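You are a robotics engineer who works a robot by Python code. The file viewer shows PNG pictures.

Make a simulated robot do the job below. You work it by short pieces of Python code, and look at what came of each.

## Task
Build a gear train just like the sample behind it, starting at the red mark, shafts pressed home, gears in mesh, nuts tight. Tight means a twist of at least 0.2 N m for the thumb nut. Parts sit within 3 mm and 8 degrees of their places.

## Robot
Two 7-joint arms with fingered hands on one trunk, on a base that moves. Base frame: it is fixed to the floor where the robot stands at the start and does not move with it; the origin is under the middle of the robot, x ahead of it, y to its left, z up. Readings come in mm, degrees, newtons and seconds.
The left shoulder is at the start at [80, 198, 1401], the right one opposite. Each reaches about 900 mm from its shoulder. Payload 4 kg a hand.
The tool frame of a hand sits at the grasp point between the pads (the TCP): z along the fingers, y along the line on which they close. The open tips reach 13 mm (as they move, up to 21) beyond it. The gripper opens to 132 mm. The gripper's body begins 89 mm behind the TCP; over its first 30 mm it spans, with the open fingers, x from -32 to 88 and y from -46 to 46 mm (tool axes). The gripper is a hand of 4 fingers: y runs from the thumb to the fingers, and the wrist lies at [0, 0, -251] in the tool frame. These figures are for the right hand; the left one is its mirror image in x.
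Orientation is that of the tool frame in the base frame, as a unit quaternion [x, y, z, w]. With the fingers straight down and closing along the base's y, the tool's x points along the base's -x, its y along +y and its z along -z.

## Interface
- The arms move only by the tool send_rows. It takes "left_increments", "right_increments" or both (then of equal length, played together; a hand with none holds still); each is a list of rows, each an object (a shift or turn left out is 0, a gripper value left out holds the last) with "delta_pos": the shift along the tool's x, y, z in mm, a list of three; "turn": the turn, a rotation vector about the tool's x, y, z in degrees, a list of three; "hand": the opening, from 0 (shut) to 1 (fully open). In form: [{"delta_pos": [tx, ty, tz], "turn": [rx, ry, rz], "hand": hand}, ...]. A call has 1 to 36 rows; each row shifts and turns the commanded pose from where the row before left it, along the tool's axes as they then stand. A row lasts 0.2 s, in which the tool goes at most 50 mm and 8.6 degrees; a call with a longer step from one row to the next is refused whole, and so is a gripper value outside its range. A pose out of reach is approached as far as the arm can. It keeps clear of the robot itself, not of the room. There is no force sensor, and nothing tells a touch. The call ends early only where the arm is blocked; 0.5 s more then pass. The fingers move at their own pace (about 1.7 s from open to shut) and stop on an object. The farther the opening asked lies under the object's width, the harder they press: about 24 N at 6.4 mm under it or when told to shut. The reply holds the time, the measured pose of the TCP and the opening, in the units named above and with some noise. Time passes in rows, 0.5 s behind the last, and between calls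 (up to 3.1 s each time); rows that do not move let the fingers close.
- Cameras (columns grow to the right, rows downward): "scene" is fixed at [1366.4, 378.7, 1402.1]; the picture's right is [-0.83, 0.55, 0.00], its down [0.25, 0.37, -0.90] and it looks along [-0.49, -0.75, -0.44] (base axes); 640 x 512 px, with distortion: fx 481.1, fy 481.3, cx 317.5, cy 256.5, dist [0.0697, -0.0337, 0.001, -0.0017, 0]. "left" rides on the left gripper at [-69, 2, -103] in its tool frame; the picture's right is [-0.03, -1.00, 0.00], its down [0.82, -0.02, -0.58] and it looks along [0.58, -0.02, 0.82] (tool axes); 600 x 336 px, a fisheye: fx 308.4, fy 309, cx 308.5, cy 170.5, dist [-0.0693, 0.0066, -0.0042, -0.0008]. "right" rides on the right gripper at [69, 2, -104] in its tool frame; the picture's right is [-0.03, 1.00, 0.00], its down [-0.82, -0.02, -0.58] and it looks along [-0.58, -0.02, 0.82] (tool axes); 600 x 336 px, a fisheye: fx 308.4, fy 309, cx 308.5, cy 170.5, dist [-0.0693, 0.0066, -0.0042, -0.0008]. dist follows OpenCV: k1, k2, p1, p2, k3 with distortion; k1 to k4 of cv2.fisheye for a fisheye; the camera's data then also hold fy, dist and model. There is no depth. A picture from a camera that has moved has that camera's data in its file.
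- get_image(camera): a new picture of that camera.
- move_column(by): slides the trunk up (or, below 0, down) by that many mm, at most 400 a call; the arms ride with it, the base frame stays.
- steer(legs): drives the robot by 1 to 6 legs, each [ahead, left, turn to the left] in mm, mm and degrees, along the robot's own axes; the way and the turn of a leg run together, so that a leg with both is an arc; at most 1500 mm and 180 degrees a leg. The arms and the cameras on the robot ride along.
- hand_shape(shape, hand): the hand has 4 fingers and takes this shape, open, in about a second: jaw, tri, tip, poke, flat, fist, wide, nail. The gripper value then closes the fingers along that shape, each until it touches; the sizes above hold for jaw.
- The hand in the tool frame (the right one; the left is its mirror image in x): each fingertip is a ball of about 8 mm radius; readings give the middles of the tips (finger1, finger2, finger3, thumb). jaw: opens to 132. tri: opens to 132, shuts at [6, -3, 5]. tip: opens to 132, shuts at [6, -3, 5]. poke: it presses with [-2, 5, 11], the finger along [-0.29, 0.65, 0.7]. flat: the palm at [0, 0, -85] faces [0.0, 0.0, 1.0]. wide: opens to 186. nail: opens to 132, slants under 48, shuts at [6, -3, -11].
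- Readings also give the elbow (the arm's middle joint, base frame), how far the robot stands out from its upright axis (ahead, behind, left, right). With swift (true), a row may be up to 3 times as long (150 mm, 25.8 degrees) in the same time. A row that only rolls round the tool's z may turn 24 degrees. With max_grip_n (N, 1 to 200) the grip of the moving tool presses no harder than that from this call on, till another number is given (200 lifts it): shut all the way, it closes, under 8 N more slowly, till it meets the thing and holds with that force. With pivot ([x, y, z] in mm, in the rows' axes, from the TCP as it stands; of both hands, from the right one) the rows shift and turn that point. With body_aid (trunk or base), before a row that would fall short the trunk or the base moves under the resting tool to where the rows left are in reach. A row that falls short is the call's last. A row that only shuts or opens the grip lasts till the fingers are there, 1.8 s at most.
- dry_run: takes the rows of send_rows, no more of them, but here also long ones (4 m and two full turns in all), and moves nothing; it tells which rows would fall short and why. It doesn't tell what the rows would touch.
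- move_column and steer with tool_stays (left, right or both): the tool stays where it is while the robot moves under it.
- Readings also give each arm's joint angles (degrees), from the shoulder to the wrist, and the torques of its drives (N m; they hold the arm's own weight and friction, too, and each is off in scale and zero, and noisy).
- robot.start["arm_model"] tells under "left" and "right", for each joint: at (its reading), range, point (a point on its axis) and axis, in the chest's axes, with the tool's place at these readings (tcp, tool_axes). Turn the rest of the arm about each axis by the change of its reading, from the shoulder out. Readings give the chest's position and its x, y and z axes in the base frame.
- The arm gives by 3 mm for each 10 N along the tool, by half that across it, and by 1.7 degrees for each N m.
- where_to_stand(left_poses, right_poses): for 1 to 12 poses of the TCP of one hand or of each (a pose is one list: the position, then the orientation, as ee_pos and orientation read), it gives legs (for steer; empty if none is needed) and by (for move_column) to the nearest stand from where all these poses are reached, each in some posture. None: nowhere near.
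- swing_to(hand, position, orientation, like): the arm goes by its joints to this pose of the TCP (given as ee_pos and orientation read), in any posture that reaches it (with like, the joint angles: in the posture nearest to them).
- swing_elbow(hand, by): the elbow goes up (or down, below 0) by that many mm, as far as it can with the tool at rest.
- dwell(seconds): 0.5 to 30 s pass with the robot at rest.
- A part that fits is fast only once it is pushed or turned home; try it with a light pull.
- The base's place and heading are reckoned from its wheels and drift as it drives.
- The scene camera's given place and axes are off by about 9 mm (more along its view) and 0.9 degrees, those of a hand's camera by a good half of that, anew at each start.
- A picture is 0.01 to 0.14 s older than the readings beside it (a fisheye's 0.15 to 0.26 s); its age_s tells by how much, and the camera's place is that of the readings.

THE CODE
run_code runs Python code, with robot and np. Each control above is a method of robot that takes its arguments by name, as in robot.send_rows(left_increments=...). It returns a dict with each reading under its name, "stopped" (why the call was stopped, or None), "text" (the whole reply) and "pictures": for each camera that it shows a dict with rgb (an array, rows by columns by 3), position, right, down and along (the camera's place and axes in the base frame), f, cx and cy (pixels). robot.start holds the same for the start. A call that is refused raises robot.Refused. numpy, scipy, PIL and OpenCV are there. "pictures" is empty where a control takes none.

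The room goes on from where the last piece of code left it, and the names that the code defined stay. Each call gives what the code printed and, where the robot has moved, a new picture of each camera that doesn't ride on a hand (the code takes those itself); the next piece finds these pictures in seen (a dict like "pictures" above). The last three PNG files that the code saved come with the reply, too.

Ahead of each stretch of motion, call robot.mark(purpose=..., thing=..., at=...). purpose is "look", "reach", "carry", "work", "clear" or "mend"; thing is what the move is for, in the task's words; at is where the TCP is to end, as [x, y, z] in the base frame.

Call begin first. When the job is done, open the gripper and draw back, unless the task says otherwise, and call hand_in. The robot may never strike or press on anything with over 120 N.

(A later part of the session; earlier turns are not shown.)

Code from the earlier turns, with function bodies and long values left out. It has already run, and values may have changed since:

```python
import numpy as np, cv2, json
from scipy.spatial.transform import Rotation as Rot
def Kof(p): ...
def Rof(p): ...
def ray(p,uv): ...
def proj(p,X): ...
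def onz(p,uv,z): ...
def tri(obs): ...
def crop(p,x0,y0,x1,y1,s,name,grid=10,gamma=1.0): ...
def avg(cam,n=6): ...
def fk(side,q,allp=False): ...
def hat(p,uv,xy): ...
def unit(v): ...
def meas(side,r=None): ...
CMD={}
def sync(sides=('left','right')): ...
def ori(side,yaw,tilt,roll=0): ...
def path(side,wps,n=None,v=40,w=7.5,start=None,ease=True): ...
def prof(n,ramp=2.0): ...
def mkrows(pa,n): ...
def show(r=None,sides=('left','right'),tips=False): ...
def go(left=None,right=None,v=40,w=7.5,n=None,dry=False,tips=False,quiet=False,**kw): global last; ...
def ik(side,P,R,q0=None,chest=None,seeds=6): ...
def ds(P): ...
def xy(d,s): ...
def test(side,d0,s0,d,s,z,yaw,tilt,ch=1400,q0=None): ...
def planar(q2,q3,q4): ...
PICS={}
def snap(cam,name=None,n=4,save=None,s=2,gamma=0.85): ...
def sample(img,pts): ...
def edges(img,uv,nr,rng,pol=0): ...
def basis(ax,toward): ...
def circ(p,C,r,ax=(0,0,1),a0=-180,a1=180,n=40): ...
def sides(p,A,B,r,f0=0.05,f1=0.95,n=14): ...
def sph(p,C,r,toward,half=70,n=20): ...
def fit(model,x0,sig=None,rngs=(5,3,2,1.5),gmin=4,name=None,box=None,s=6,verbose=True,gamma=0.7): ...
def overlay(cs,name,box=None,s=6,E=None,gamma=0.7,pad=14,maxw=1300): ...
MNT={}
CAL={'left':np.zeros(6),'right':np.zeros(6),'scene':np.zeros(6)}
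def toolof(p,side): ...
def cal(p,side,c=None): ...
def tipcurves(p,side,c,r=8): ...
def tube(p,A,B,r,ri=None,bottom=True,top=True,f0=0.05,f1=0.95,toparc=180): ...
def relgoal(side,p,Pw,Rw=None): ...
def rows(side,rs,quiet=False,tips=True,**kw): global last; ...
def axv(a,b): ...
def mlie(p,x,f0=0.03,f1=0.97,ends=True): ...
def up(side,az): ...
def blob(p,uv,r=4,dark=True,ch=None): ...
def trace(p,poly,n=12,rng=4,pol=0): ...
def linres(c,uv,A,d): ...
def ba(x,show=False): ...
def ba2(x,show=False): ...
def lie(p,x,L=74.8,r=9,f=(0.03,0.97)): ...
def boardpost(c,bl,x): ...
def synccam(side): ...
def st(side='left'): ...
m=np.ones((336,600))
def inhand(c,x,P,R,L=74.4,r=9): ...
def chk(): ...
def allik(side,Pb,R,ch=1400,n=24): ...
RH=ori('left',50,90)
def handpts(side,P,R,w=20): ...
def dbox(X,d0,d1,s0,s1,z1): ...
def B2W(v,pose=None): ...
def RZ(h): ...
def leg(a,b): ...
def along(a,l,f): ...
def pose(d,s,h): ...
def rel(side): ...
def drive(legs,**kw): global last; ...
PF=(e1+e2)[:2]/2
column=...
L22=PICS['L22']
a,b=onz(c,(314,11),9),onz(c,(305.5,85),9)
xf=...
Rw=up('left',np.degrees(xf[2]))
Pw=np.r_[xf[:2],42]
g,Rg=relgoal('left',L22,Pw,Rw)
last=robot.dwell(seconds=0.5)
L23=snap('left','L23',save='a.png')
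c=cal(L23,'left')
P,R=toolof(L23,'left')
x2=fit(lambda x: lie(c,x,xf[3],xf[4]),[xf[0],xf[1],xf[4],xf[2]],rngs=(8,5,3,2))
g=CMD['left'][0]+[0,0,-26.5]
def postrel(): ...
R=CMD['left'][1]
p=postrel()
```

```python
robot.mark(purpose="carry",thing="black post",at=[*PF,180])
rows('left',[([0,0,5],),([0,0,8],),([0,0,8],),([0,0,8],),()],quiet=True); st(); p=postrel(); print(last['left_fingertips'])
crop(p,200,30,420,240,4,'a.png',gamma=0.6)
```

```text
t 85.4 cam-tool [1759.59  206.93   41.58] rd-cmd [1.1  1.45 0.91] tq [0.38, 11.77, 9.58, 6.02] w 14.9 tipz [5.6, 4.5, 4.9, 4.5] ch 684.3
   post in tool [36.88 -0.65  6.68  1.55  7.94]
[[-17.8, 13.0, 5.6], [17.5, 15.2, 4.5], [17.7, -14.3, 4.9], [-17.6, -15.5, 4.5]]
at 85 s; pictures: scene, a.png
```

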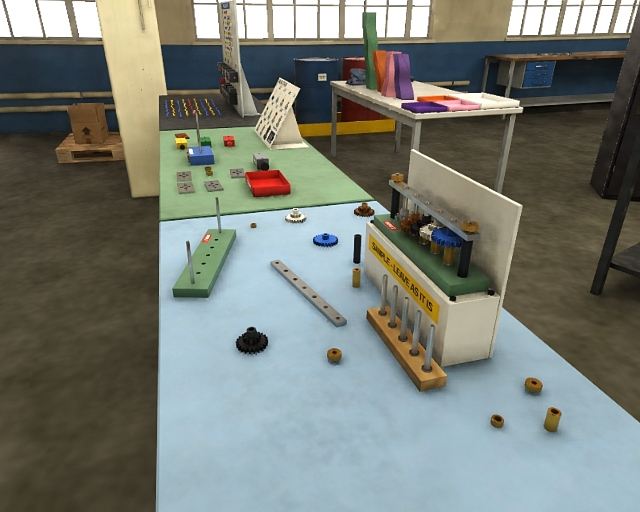

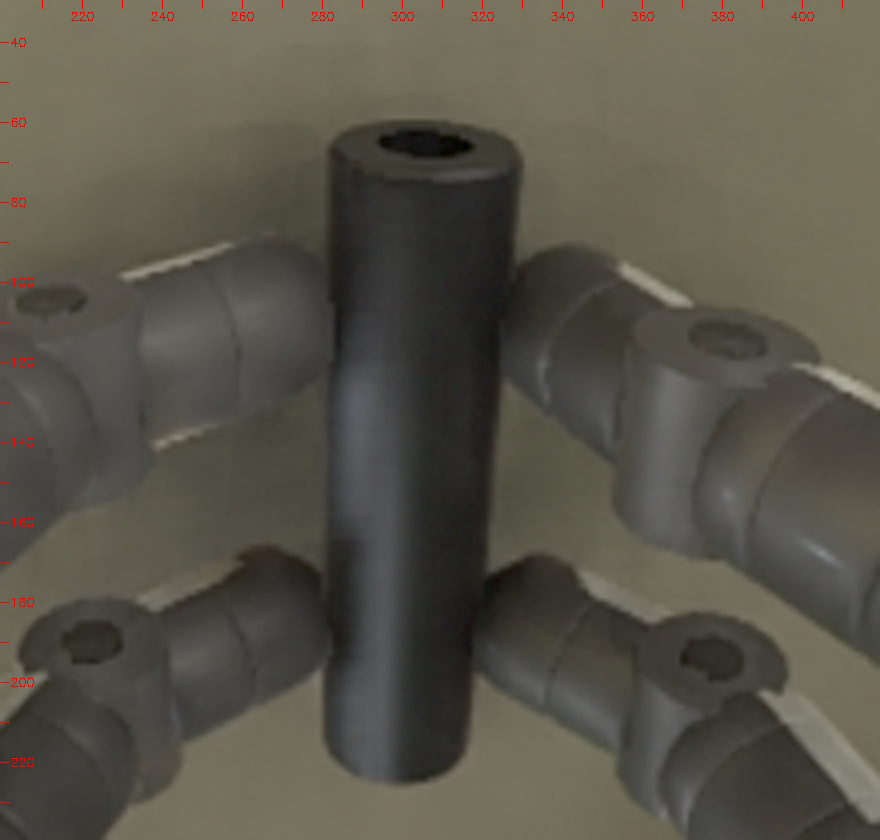

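```python
column(400); p=postrel()
column(320); p=postrel(); print(last['left_width'])
h=last['robot x, y, heading'][2]
Pt=B2W([540,340,1050]); Rt=RZ(h)@RH
r=go(left=[(Pt,Rt,None)],dry=True,v=35,w=7)
if 'every row' in r['text']:
    go(left=[(Pt,Rt,None)],v=35,w=7,tips=True); p=postrel(); crop(p,0,0,600,336,2,'a.png',grid=20,gamma=0.7)
```

```text
column None [1711.0, 714.0, 1083.8] [-493.0, 347.0] [array([0.4 , 1.45, 0.61]), array([ 1.58, -5.06,  0.4 ])]
   post in tool [36.53 -0.58  4.61  1.55  7.81]
column None [1711.0, 715.6, 1402.2] [-813.0, 27.0] [array([0.8 , 1.05, 2.41]), array([ 1.68, -5.86,  1.  ])]
   post in tool [37.49 -0.87 10.09  1.12  8.57]
14.9
rows 15 every row is in reach
left fingertips at the last pose, as now bent (base frame): [[1904.0, 110.0, 1069.0], [1905.0, 111.0, 1033.0], [1881.0, 95.0, 1033.0], [1880.0, 94.0, 1069.0]]
t 99.3 stopped None
left [1891.1  107.4 1050.7] err [4.27 3.03 0.7 ] [0.4  0.06 0.87] w 14.8 q [-9.7, -3.6, -7.0, 105.4, 73.5, 70.8, -25.3] tq [0.5, 6.65, 8.74, 7.42, -1.33, -0.54, -0.01]
  tips tri [[-17.8, 13.0, 5.6], [17.5, 15.2, 4.5], [17.5, -14.3, 4.0], [-17.6, -15.5, 4.5]]
   post in tool [38.31 -0.38  7.48  1.48  8.95]
at 99 s; pictures: scene, a.png
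```

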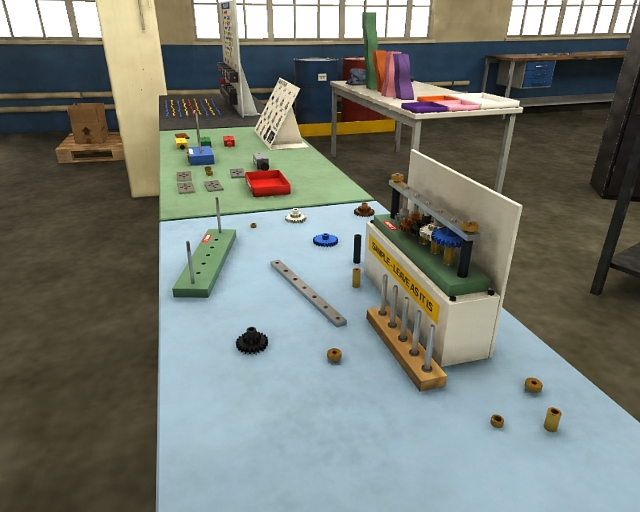

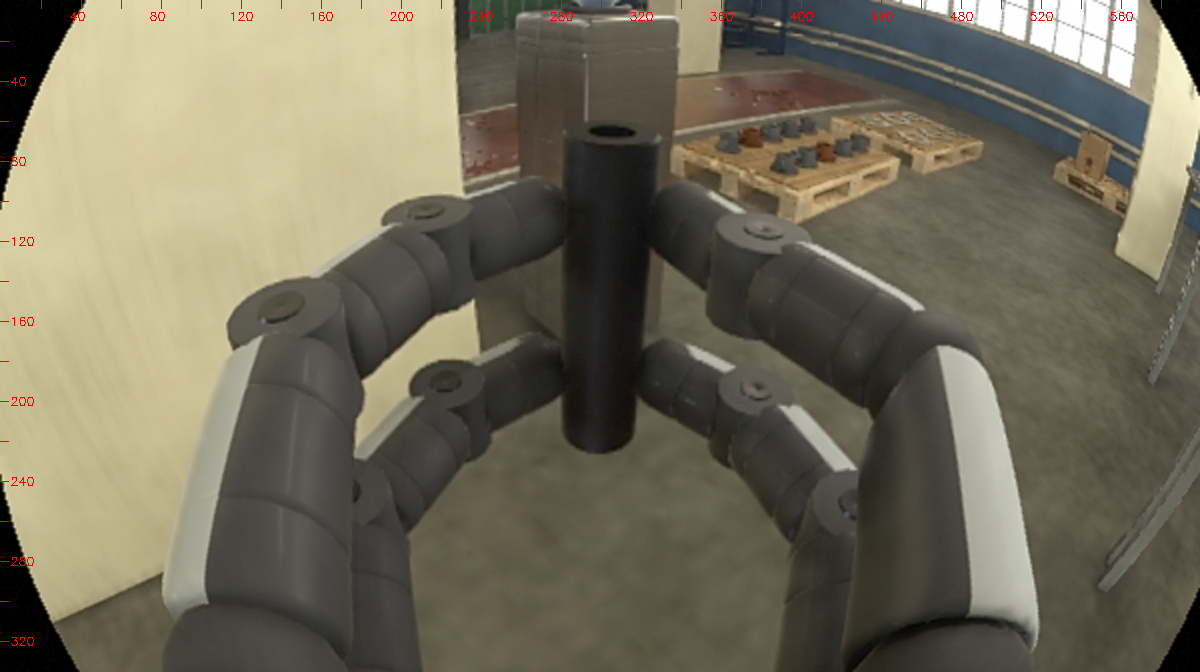

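```python
W=[last['robot x, y, heading'],pose(-480,1400,-155),pose(-508,826,-197.3)]
legs=[leg(a,b) for a,b in zip(W,W[1:])]; print(legs)
for a,l in zip(W,legs): print([round(float(np.hypot(max(0,-q[0]),max(0,q[1]-1300)))) for q in [ds(along(a,l,f)) for f in (.25,.5,.75,1)]])
robot.mark(purpose="carry",thing="black post, to the plate's right stud",at=[1078,-567,1050])
drive(legs); print(last['left_width'],last['left_fingertips'])
last=robot.dwell(seconds=0.5)
def resync(side):
    p=robot.get_image(camera=side)['pictures'][side]; CMD[side]=toolof(p,side)
resync('left'); resync('right')
q=snap('right','R5',save='b.png',n=4); p=snap('left','L24',save='a.png',n=4); p=postrel()
```

```text
[[298.4, 497.2, -48.5], [186.2, 557.7, -42.3]]
[543, 515, 497, 490]
[527, 548, 541, 508]
stopped None pose 1739.4 -377.7 161.7 ds [-503.69  818.4 ] t 105.8
15.2 [[-17.8, 13.0, 5.6], [18.1, 15.3, 4.6], [18.5, -14.4, 4.7], [-17.6, -15.5, 4.5]]
   post in tool [36.81 -0.56  5.12  1.77  7.92]
at 106 s; pictures: scene, b.png, a.png
```

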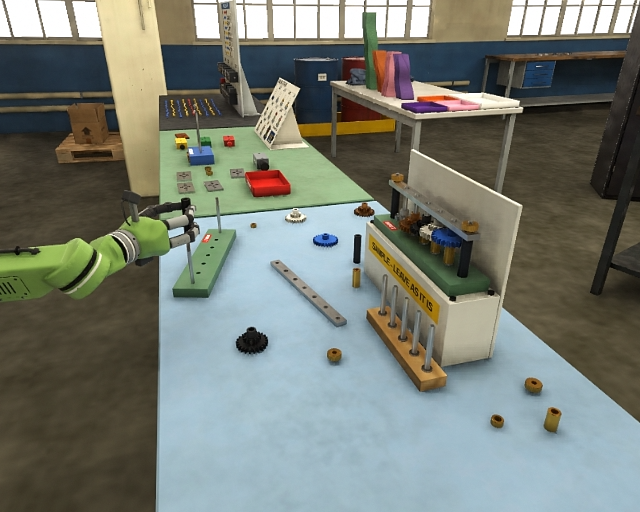

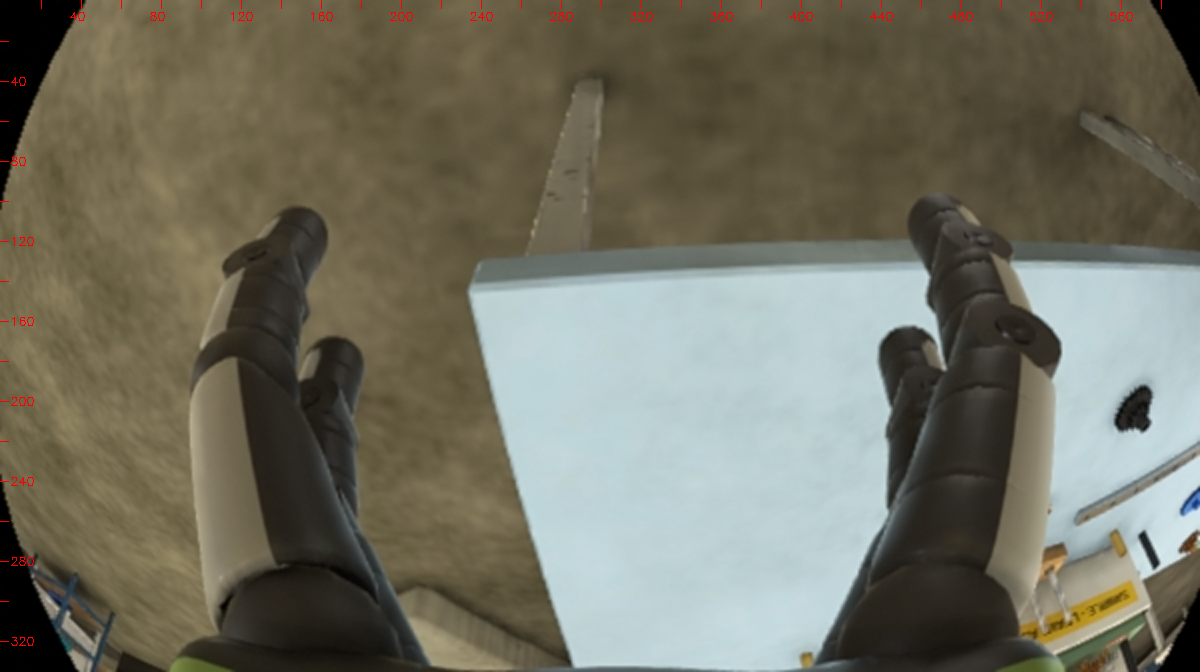

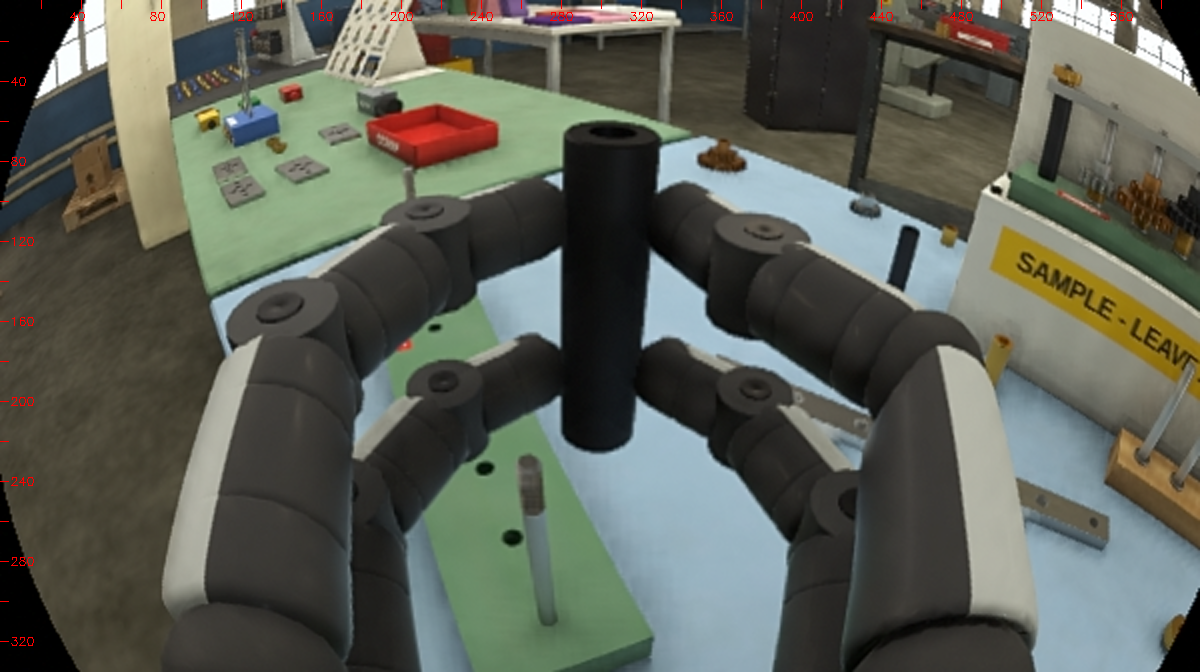

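```python
def camc(p,side,pose=None):
    P,R=pose or p['cmd']; raw=dict(p); raw.pop('raw',None); raw['position']=P+R@MNT[side][0]; raw['right'],raw['down'],raw['along']=(R@MNT[side][1]).T
    return cal(raw,side)
L24=PICS['L24']; c24=camc(L24,'left')
crop(L24,220,190,350,336,7,'b.png',gamma=0.7)
ZP=874
b=onz(c24,(273.5,310.5),ZP); print('stud base',b,'top',hat(c24,(264.5,231),b[:2]))
xs=fit(lambda x: tube(c24,[x[0],x[1],ZP],[x[0],x[1],x[2]],x[3],f1=0.7,top=False)+[(c24,circ(c24,np.array([x[0],x[1],x[2]]),x[3]*0.8,a0=130,a1=230,n=6))],[b[0],b[1],hat(c24,(264.5,231),b[:2])[2],3.5],name='a.png')
for uv in [(255.7,268.3),(242,233.5),(217,163.5)]: print(onz(c24,uv,ZP))
print('corner',onz(c24,(326,318),ZP),hat(c24,(325.5,328),onz(c24,(326,318),ZP)[:2]))
P,R=CMD['left']; print(P,R)
S4=snap('scene','S4',n=8); crop(S4,160,190,240,300,8,'c.png',gamma=0.7)
```

```text
stud base [1113.13 -566.03  874.  ] top [1112.32 -565.14  977.11]
fit [1111.79 -566.81  975.98    4.01] sd [0.25 0.23 0.52 0.14] rms 0.21
[1084.9  -607.57  874.  ]
[1057.49 -648.36  874.  ]
[ 979.05 -766.51  874.  ]
corner [1094.87 -524.37  874.  ] [1094.46 -523.37  852.47]
[1122.16 -532.36 1047.03] [[ 0.01  0.53 -0.85]
 [ 0.   -0.85 -0.53]
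 [-1.    0.   -0.01]]
at 106 s; pictures: b.png, a.png, c.png
```

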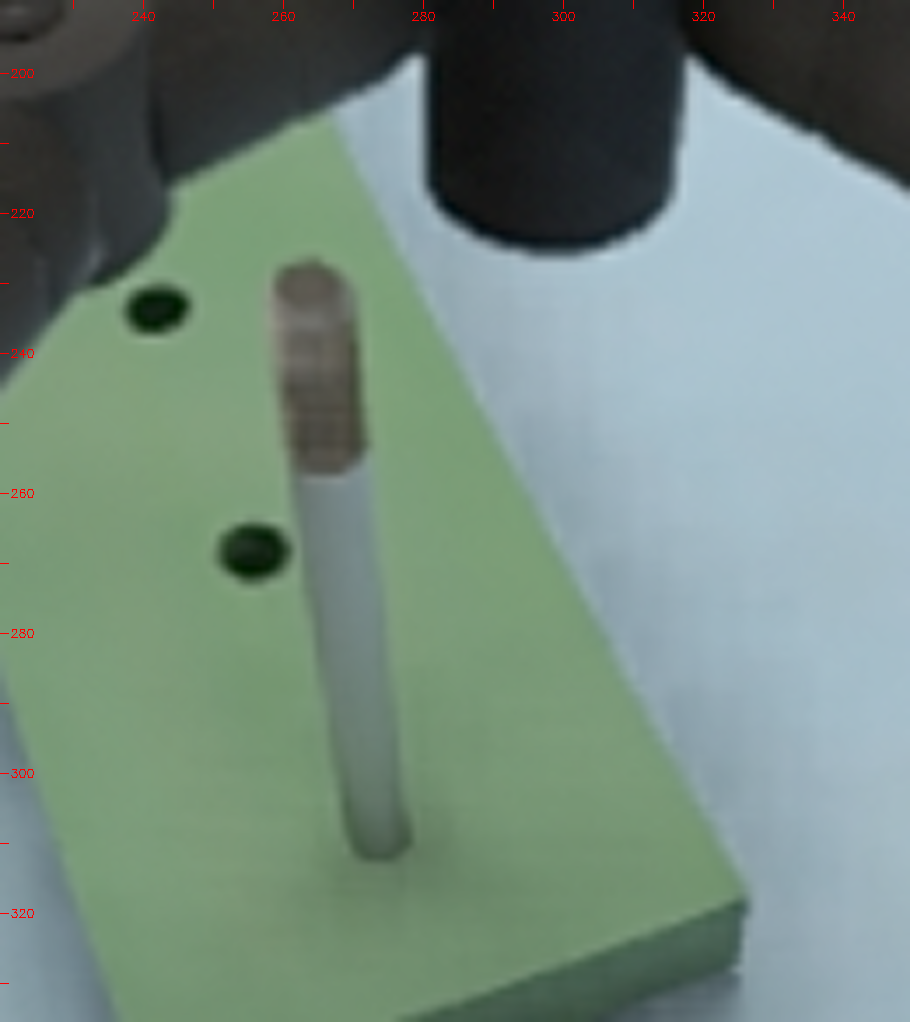

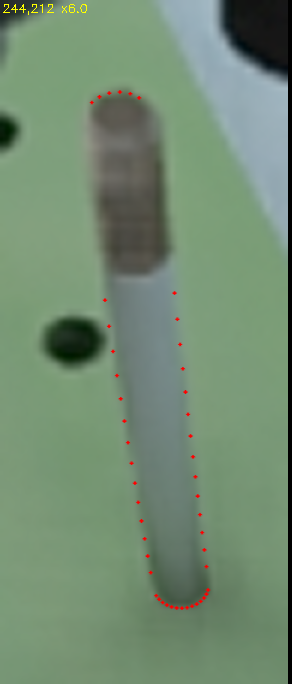

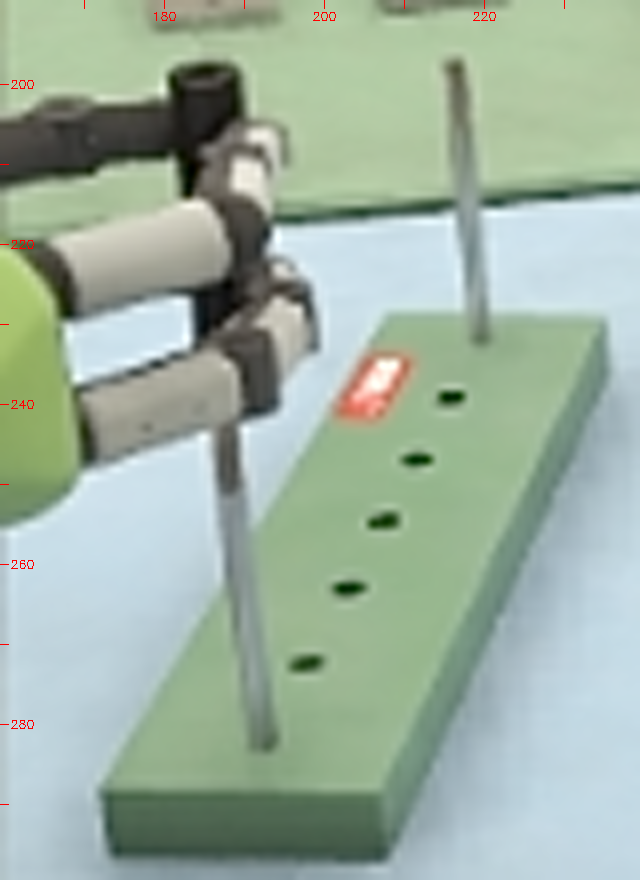

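```python
def stud(p,x,y,zp,H=100,r=4,f1=0.7,base=True):
    A=np.array([x,y,zp]); B=A+[0,0,H]
    return tube(p,A,B,r,f1=f1,top=False,bottom=base)+[(p,circ(p,B,r*0.78,a0=130,a1=230,n=6))]
xs=fit(lambda x: stud(c24,x[0],x[1],877,x[2],x[3]),[1113,-566,101,4])
def postfit(p,x0=[36.8,-0.5,7,1.7,7.9],name=None):
    c=camc(p,'left'); c['mask']=m; P,R=p['cmd']
    def mod(x):
        A=P+R@np.array([x[0]-72,x[1],x[2]]); B=P+R@np.array([x[0],x[3],x[4]])
        return inhand(c,x,P,R,72,x[5])+[(c,circ(c,A,x[6],B-A,-170,170,20)),(c,circ(c,A,x[5],B-A,-60,60,10))]
    return fit(mod,list(x0[:5])+[8.7,4.2],[9,9,9,9,9,1,1],rngs=(3,2,1.5),name=name,gamma=0.45)
xp=postfit(L24,name='b.png')
def align(R,ax_tool,target=(0,0,-1)):
    a=unit(R@unit(ax_tool)); t=unit(target); v=np.cross(a,t); return Rot.from_rotvec(unit(v)*np.arcsin(np.linalg.norm(v))).as_matrix()@R
axp=np.array([72,xp[3]-xp[1],0.8]); bot=np.array([xp[0],xp[3],xp[4]])
Rg=align(CMD['left'][1],axp); g=np.array([xs[0],xs[1],877+xs[2]+14])-Rg@bot
print(g-CMD['left'][0])
go(left=[(g,Rg,None)],v=15); last=robot.dwell(seconds=0.5)
L25=snap('left','L25',n=6); c25=camc(L25,'left'); print(toolof(L25,'left')[0]-CMD['left'][0],np.degrees(Rot.from_matrix(toolof(L25,'left')[1]@Rg.T).as_rotvec()))
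crop(L25,200,150,400,336,5,'a.png',gamma=0.7)
```

```text
fit [1112.98 -565.7   100.79    3.95] sd [0.25 0.22 0.51 0.14] rms 0.21
fit [37.51 -0.55  9.38  1.78  8.48  8.9   4.4 ] sd [0.3  0.09 0.99 0.11 0.42 0.09 0.15] rms 0.25
[ -2.64 -28.57 -17.6 ]
t 107.5 stopped None
left [1117.5 -559.1 1033.1] err [-2.02  1.84  3.67] [-0.05 -0.16 -0.16] w 15.4 q [-4.7, -4.7, -7.8, 104.4, 74.6, 64.6, -18.5] tq [-0.07, 6.64, 8.31, 6.88, -1.32, -0.37, -0.07]
[-1.31  1.62  0.48] [-0.04 -0.1  -0.03]
at 108 s; pictures: scene, b.png, a.png
```

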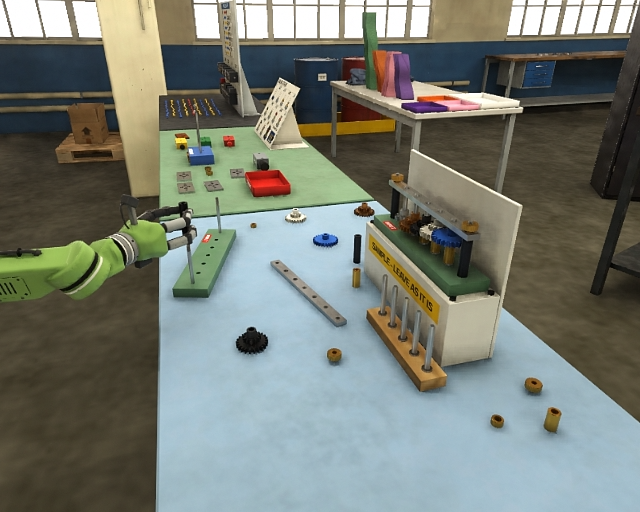

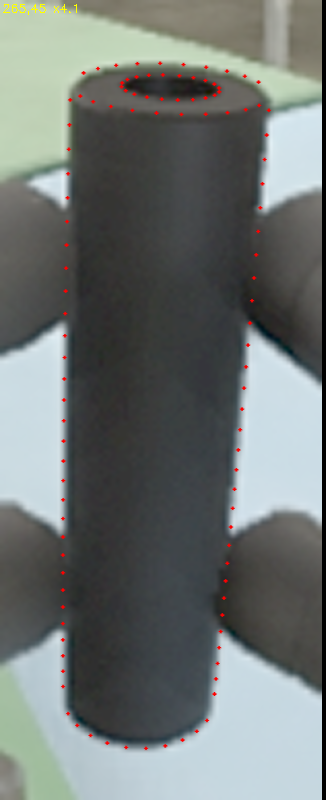

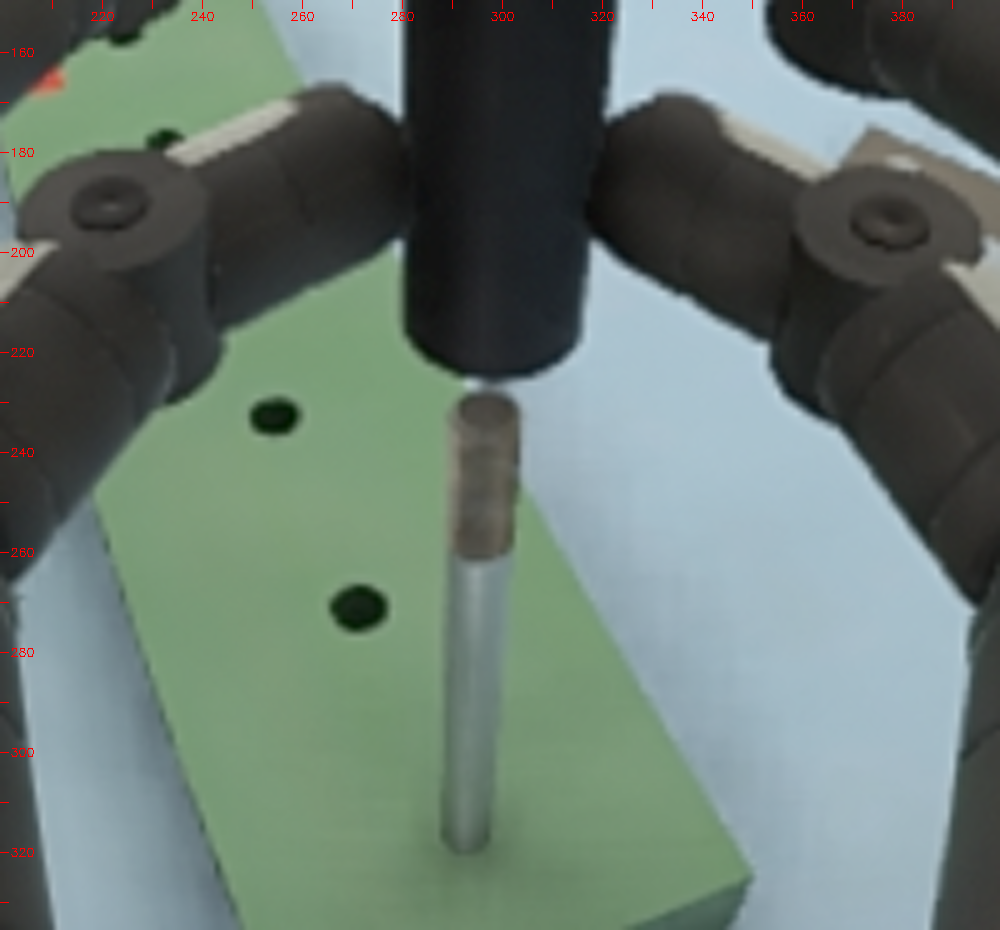

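```python
S5=snap('scene','S5',n=16); crop(S5,170,195,215,290,9,'c.png',gamma=0.6)
h5=[blob(L24,(255.7,268.3),7),blob(L25,(271,271),8)]; h4=[blob(L24,(242,233.5),7),blob(L25,(254,232.5),7)]
cs=[c24,c25]; cs2=[cal(L24,'left'),cal(L25,'left')]
for hh in (h5,h4,[(326,318),(350,325)]): print(tri(list(zip(cs,hh))),tri(list(zip(cs2,hh)))[0])
xp2=postfit(L25,xp); P,R=L25['cmd']; bot=np.array([xp2[0],xp2[3],xp2[4]]); Bw=P+R@bot; print('post foot',Bw)
for zp in (874,877,880):
    x=fit(lambda x: stud(c25,x[0],x[1],zp,x[2],x[3]),[1113,-566,101,4],verbose=False,name='b.png'); print(zp,x,'stud-foot in tool',R.T@(np.array([x[0],x[1],zp+x[2]])-Bw))
# scene: columns of the stud and the post
g=S5['rgb'].astype(float)
def centre(row,c0,c1,col=None):
    v=g[row,c0:c1]; bg=np.linspace(v[0],v[-1],c1-c0); w=np.linalg.norm(v-bg,axis=1); w=np.minimum(w/ (0.6*w.max()),1); return (w*np.arange(c0,c1)).sum()/w.sum(),w.sum()
for row in [203,204,205,206]: print(row,centre(row,176,195))
for row in [249,252,256,260]: print(row,centre(row,183,194))
for row in [272,276,280]: print(row,centre(row,186,196) if row>274 else centre(row,186,195))
print('scene vertical',proj(S5,[[*onz(S5,(192.3,282.5),870)[:2],z] for z in (870,900,930,960,1056)]))
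```

```text
(array([1082.83, -609.3 ,  870.64]), [array([ 0.1, -0.4]), array([-0.1,  0.4])]) [1091.6  -599.84  888.51]
(array([1057.27, -648.67,  873.49]), [array([ 0. , -0.2]), array([-0. ,  0.2])]) [1069.5  -634.63  893.53]
(array([1092.11, -525.44,  869.26]), [array([ 0.2, -0.5]), array([-0.2,  0.6])]) [1098.32 -522.84  883.32]
fit [37.56 -0.98  9.2   1.86  8.75  8.92  4.4 ] sd [0.28 0.08 0.94 0.11 0.41 0.09 0.14] rms 0.17
post foot [1112.8  -565.91  991.74]
874 [1111.56 -567.24  104.1     3.84] stud-foot in tool [13.6   0.91  1.9 ]
877 [1112.83 -566.45  102.67    3.78] stud-foot in tool [12.04  0.86  0.39]
880 [1114.1  -565.66  101.26    3.73] stud-foot in tool [10.46  0.82 -1.12]
203 (np.float64(182.54384482247258), np.float64(9.473883365678603))
204 (np.float64(182.61921235565597), np.float64(9.832193823070842))
205 (np.float64(182.79104202463446), np.float64(9.774159420849827))
206 (np.float64(183.05980036839082), np.float64(10.723272644378985))
249 (np.float64(188.19129065356435), np.float64(4.103910470479617))
252 (np.float64(188.45020796579865), np.float64(4.475796466079201))
256 (np.float64(188.14114634479452), np.float64(5.112392655152263))
260 (np.float64(188.64088821830032), np.float64(4.86223066336046))
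272 (np.float64(191.0051444022563), np.float64(3.8908561101858834))
276 (np.float64(191.39013700517114), np.float64(4.621464220472329))
280 (np.float64(192.0696455276905), np.float64(4.521213341962722))
scene vertical [[192.3  282.5 ]
 [190.74 270.63]
 [189.13 258.45]
 [187.47 245.97]
 [181.75 203.71]]
at 108 s; pictures: c.png, b.png
```

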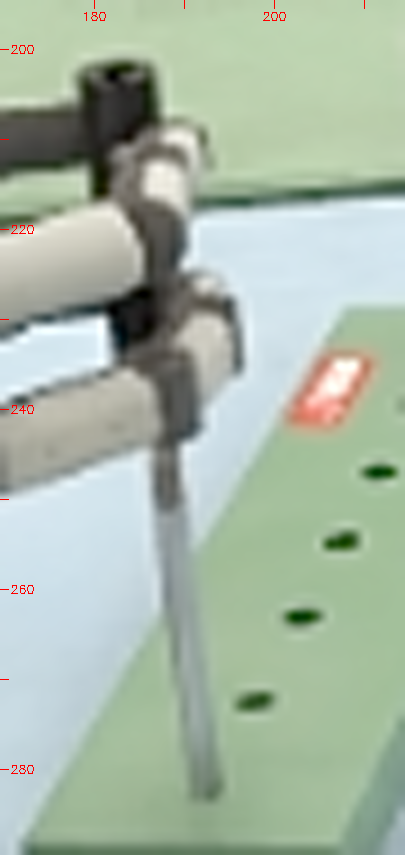

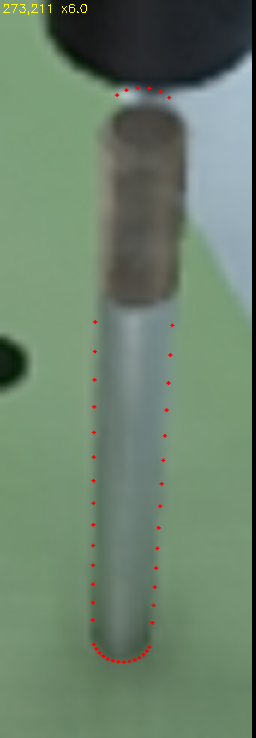

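```python
R=CMD['left'][1]
robot.mark(purpose="carry",thing="black post onto the right stud",at=(CMD['left'][0]+[0,0,-110]).tolist())
d=R@np.array([0,0.55,0.9])
rows('left',[(d+[0,0,-3],),([0,0,-4],),([0,0,-3],),([0,0,-2.5],),([0,0,-2.5],),([0,0,-2],),([0,0,-2],),()],quiet=True); st()
L26=snap('left','L26',n=4); xp3=postfit(L26,xp2); crop(L26,200,150,400,336,5,'a.png',gamma=0.7)
```

```text
t 109.7 cam-tool [1118.94 -562.52 1010.48] rd-cmd [-2.54  0.48  3.4 ] tq [0.9, 6.62, 8.31, 7.16] w 15.0 tipz [4.9, 5.4, 4.1, 5.1] ch 1402.5
fit [37.57 -0.73  9.64  1.3   8.15  8.96  4.45] sd [0.3  0.09 1.   0.12 0.42 0.1  0.14] rms 0.24
at 110 s; pictures: scene, a.png
```

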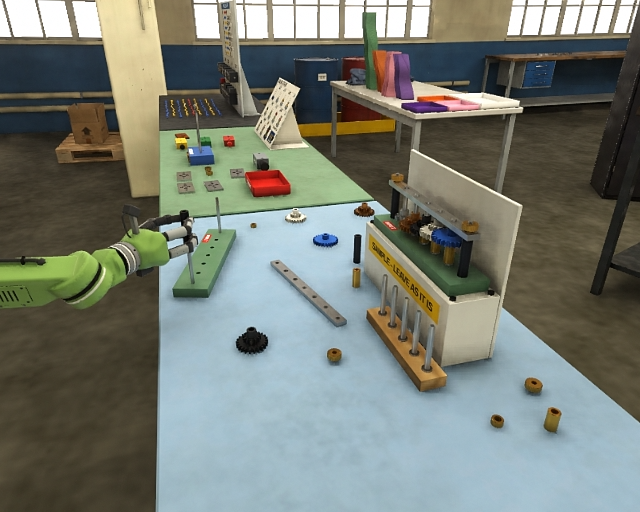

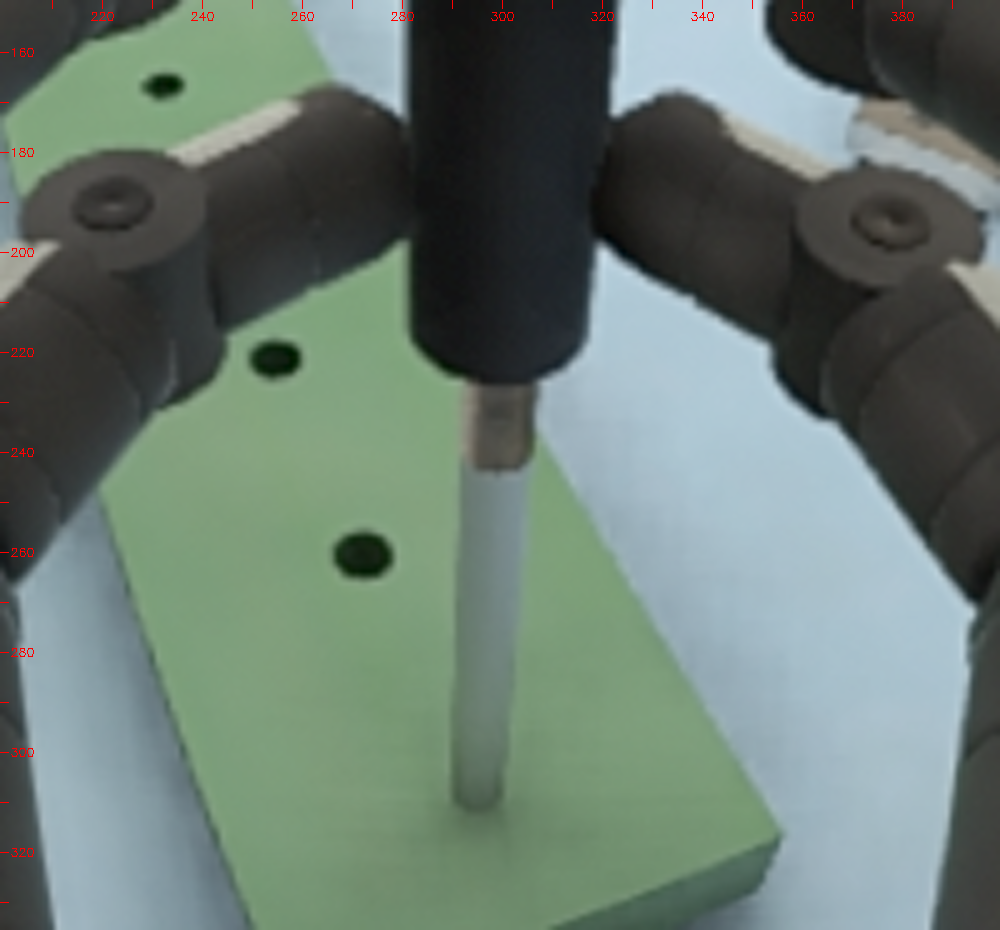

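```python
R=CMD['left'][1]; g1=CMD['left'][0]+R@np.array([0,-0.45,-0.5])+[0,0,-15]; g2=g1+[0,0,-78]
r=go(left=[(g1,),(g2,)],v=14,dry=True)
if 'every row' in r['text']:
    go(left=[(g1,),(g2,)],v=14); st()
    L27=snap('left','L27',n=4); xp4=postfit(L27,xp3); crop(L27,0,0,600,336,2,'a.png',grid=20,gamma=0.7)
```

```text
rows 9 every row is in reach
left fingertips at the last pose, as now bent (base frame): [[1120.0, -575.0, 938.0], [1120.0, -574.0, 902.0], [1106.0, -549.0, 903.0], [1105.0, -551.0, 939.0]]
t 112.0 stopped None
left [1117.5 -559.9  922.7] err [-1.73  1.33  5.28] [-0.23 -0.13 -0.18] w 14.8 q [-4.5, 3.7, -14.1, 80.5, 59.0, 66.9, 7.0] tq [0.26, 7.5, 7.62, 5.62, -0.93, 0.5, -0.07]
t 112.0 cam-tool [1118.89 -560.99  917.99] rd-cmd [-1.73  1.33  5.28] tq [0.26, 7.5, 7.62, 5.62] w 14.8 tipz [3.7, 5.4, 5.1, 5.2] ch 1402.7
fit [37.7  -1.31  9.18  1.57  8.66  8.92  4.45] sd [0.37 0.1  1.2  0.11 0.53 0.1  0.21] rms 0.25
at 112 s; pictures: scene, a.png
```

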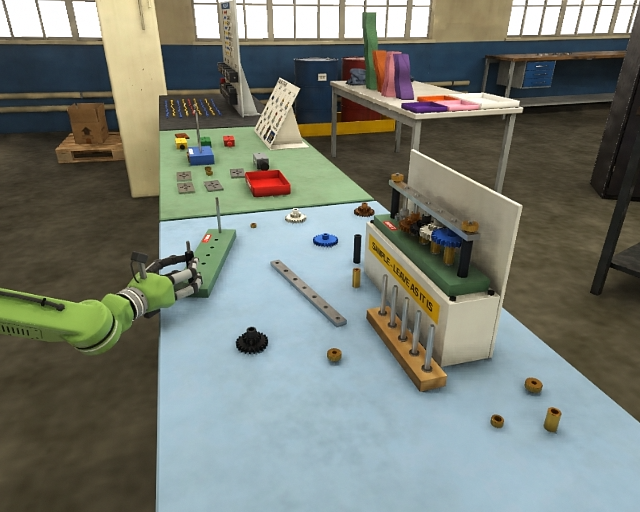

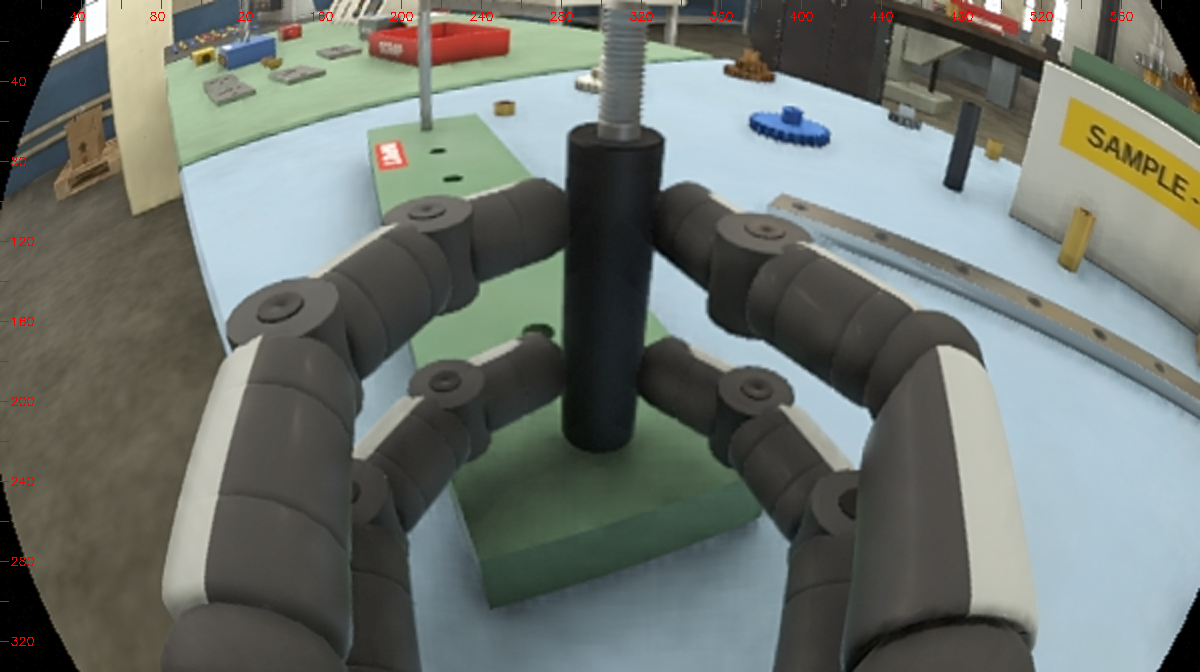

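```python
TRUE={s:(MNT[s][0]+MNT[s][1]@CAL[s][:3]) for s in MNT}; print(TRUE)
for s,pre in (('left','L'),('right','R')):
    ps=[p for k,p in PICS.items() if k[0]==pre and 'tool' in p]
    A=np.array([p['tool'][1].T@(p['position']-p['tool'][0]) for p in ps]); Rm=Rot.from_matrix([p['tool'][1].T@Rof(p) for p in ps])
    print(s,len(ps),A.mean(0),A.std(0),np.degrees((Rot.from_matrix(MNT[s][1]).inv()*Rm).as_rotvec()).mean(0),np.degrees((Rot.from_matrix(MNT[s][1]).inv()*Rm).as_rotvec()).std(0))
R=CMD['left'][1]; P=CMD['left'][0]
rows('left',[([0,0,-3],),(None,0.3)],quiet=True)
robot.mark(purpose="clear",thing="black post",at=(P-R[:,2]*60).tolist())
h=last['robot x, y, heading'][2]
w1=CMD['left'][0]-R[:,2]*45+[0,0,15]
w2=B2W([440,330,1030]); R2=up('left',h+65)
r=go(left=[(w1,None,0.3),(w2,R2,0.3)],dry=True)
if 'every row' in r['text']: go(left=[(w1,None,0.3),(w2,R2,0.3)])
```

```text
{'left': array([ -65.58,   -0.6 , -100.97]), 'right': array([  69.52,    1.77, -109.63])}
left 26 [ -68.7     1.91 -102.8 ] [0.91 1.59 1.1 ] [ 0.02 -0.1  -0.12] [0.09 0.19 0.18]
right 5 [  68.75    2.34 -103.86] [0.81 0.53 0.86] [ 0.1  -0.02  0.11] [0.05 0.06 0.05]
rows 15 every row is in reach
left fingertips at the last pose, as now bent (base frame): [[1223.0, -583.0, 1028.0], [1247.0, -557.0, 1028.0], [1207.0, -519.0, 1028.0], [1183.0, -545.0, 1027.0]]
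t 116.9 stopped None
left [1214.8 -551.4 1033.2] err [-3.14  1.65  3.2 ] [ 0.2  -0.16 -0.18] w 38.7 q [20.2, -20.4, 73.7, 64.9, 104.8, 165.1, -120.6] tq [0.14, 8.16, 13.23, 5.96, -0.02, -0.16, -0.03]
at 117 s; pictures: scene
```

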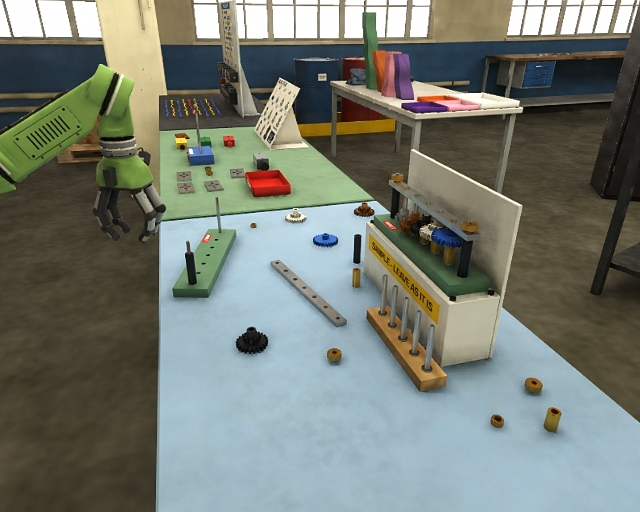

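```python
oldM=dict(MNT)
for s,p0,rv in (('left',[-68.8,2.0,-102.9],[0.02,-0.1,-0.12]),('right',[68.8,2.2,-103.9],[0.1,-0.02,0.11])):
    Rn=oldM[s][1]@Rot.from_rotvec(np.radians(rv)).as_matrix(); MNT[s]=(np.array(p0),Rn)
    CAL[s]=np.r_[Rn.T@(TRUE[s]-p0),-np.array(rv)]
print(CAL)
crop(L27,170,20,330,180,7,'a.png',gamma=0.8); crop(L25,170,60,330,220,7,'b.png',gamma=0.8)
```

```text
{'left': array([ 2.52,  1.57,  3.47, -0.02,  0.1 ,  0.12]), 'right': array([-0.45,  2.73, -5.09, -0.1 ,  0.02, -0.11]), 'scene': array([0., 0., 0., 0., 0., 0.])}
at 117 s; pictures: a.png, b.png
```

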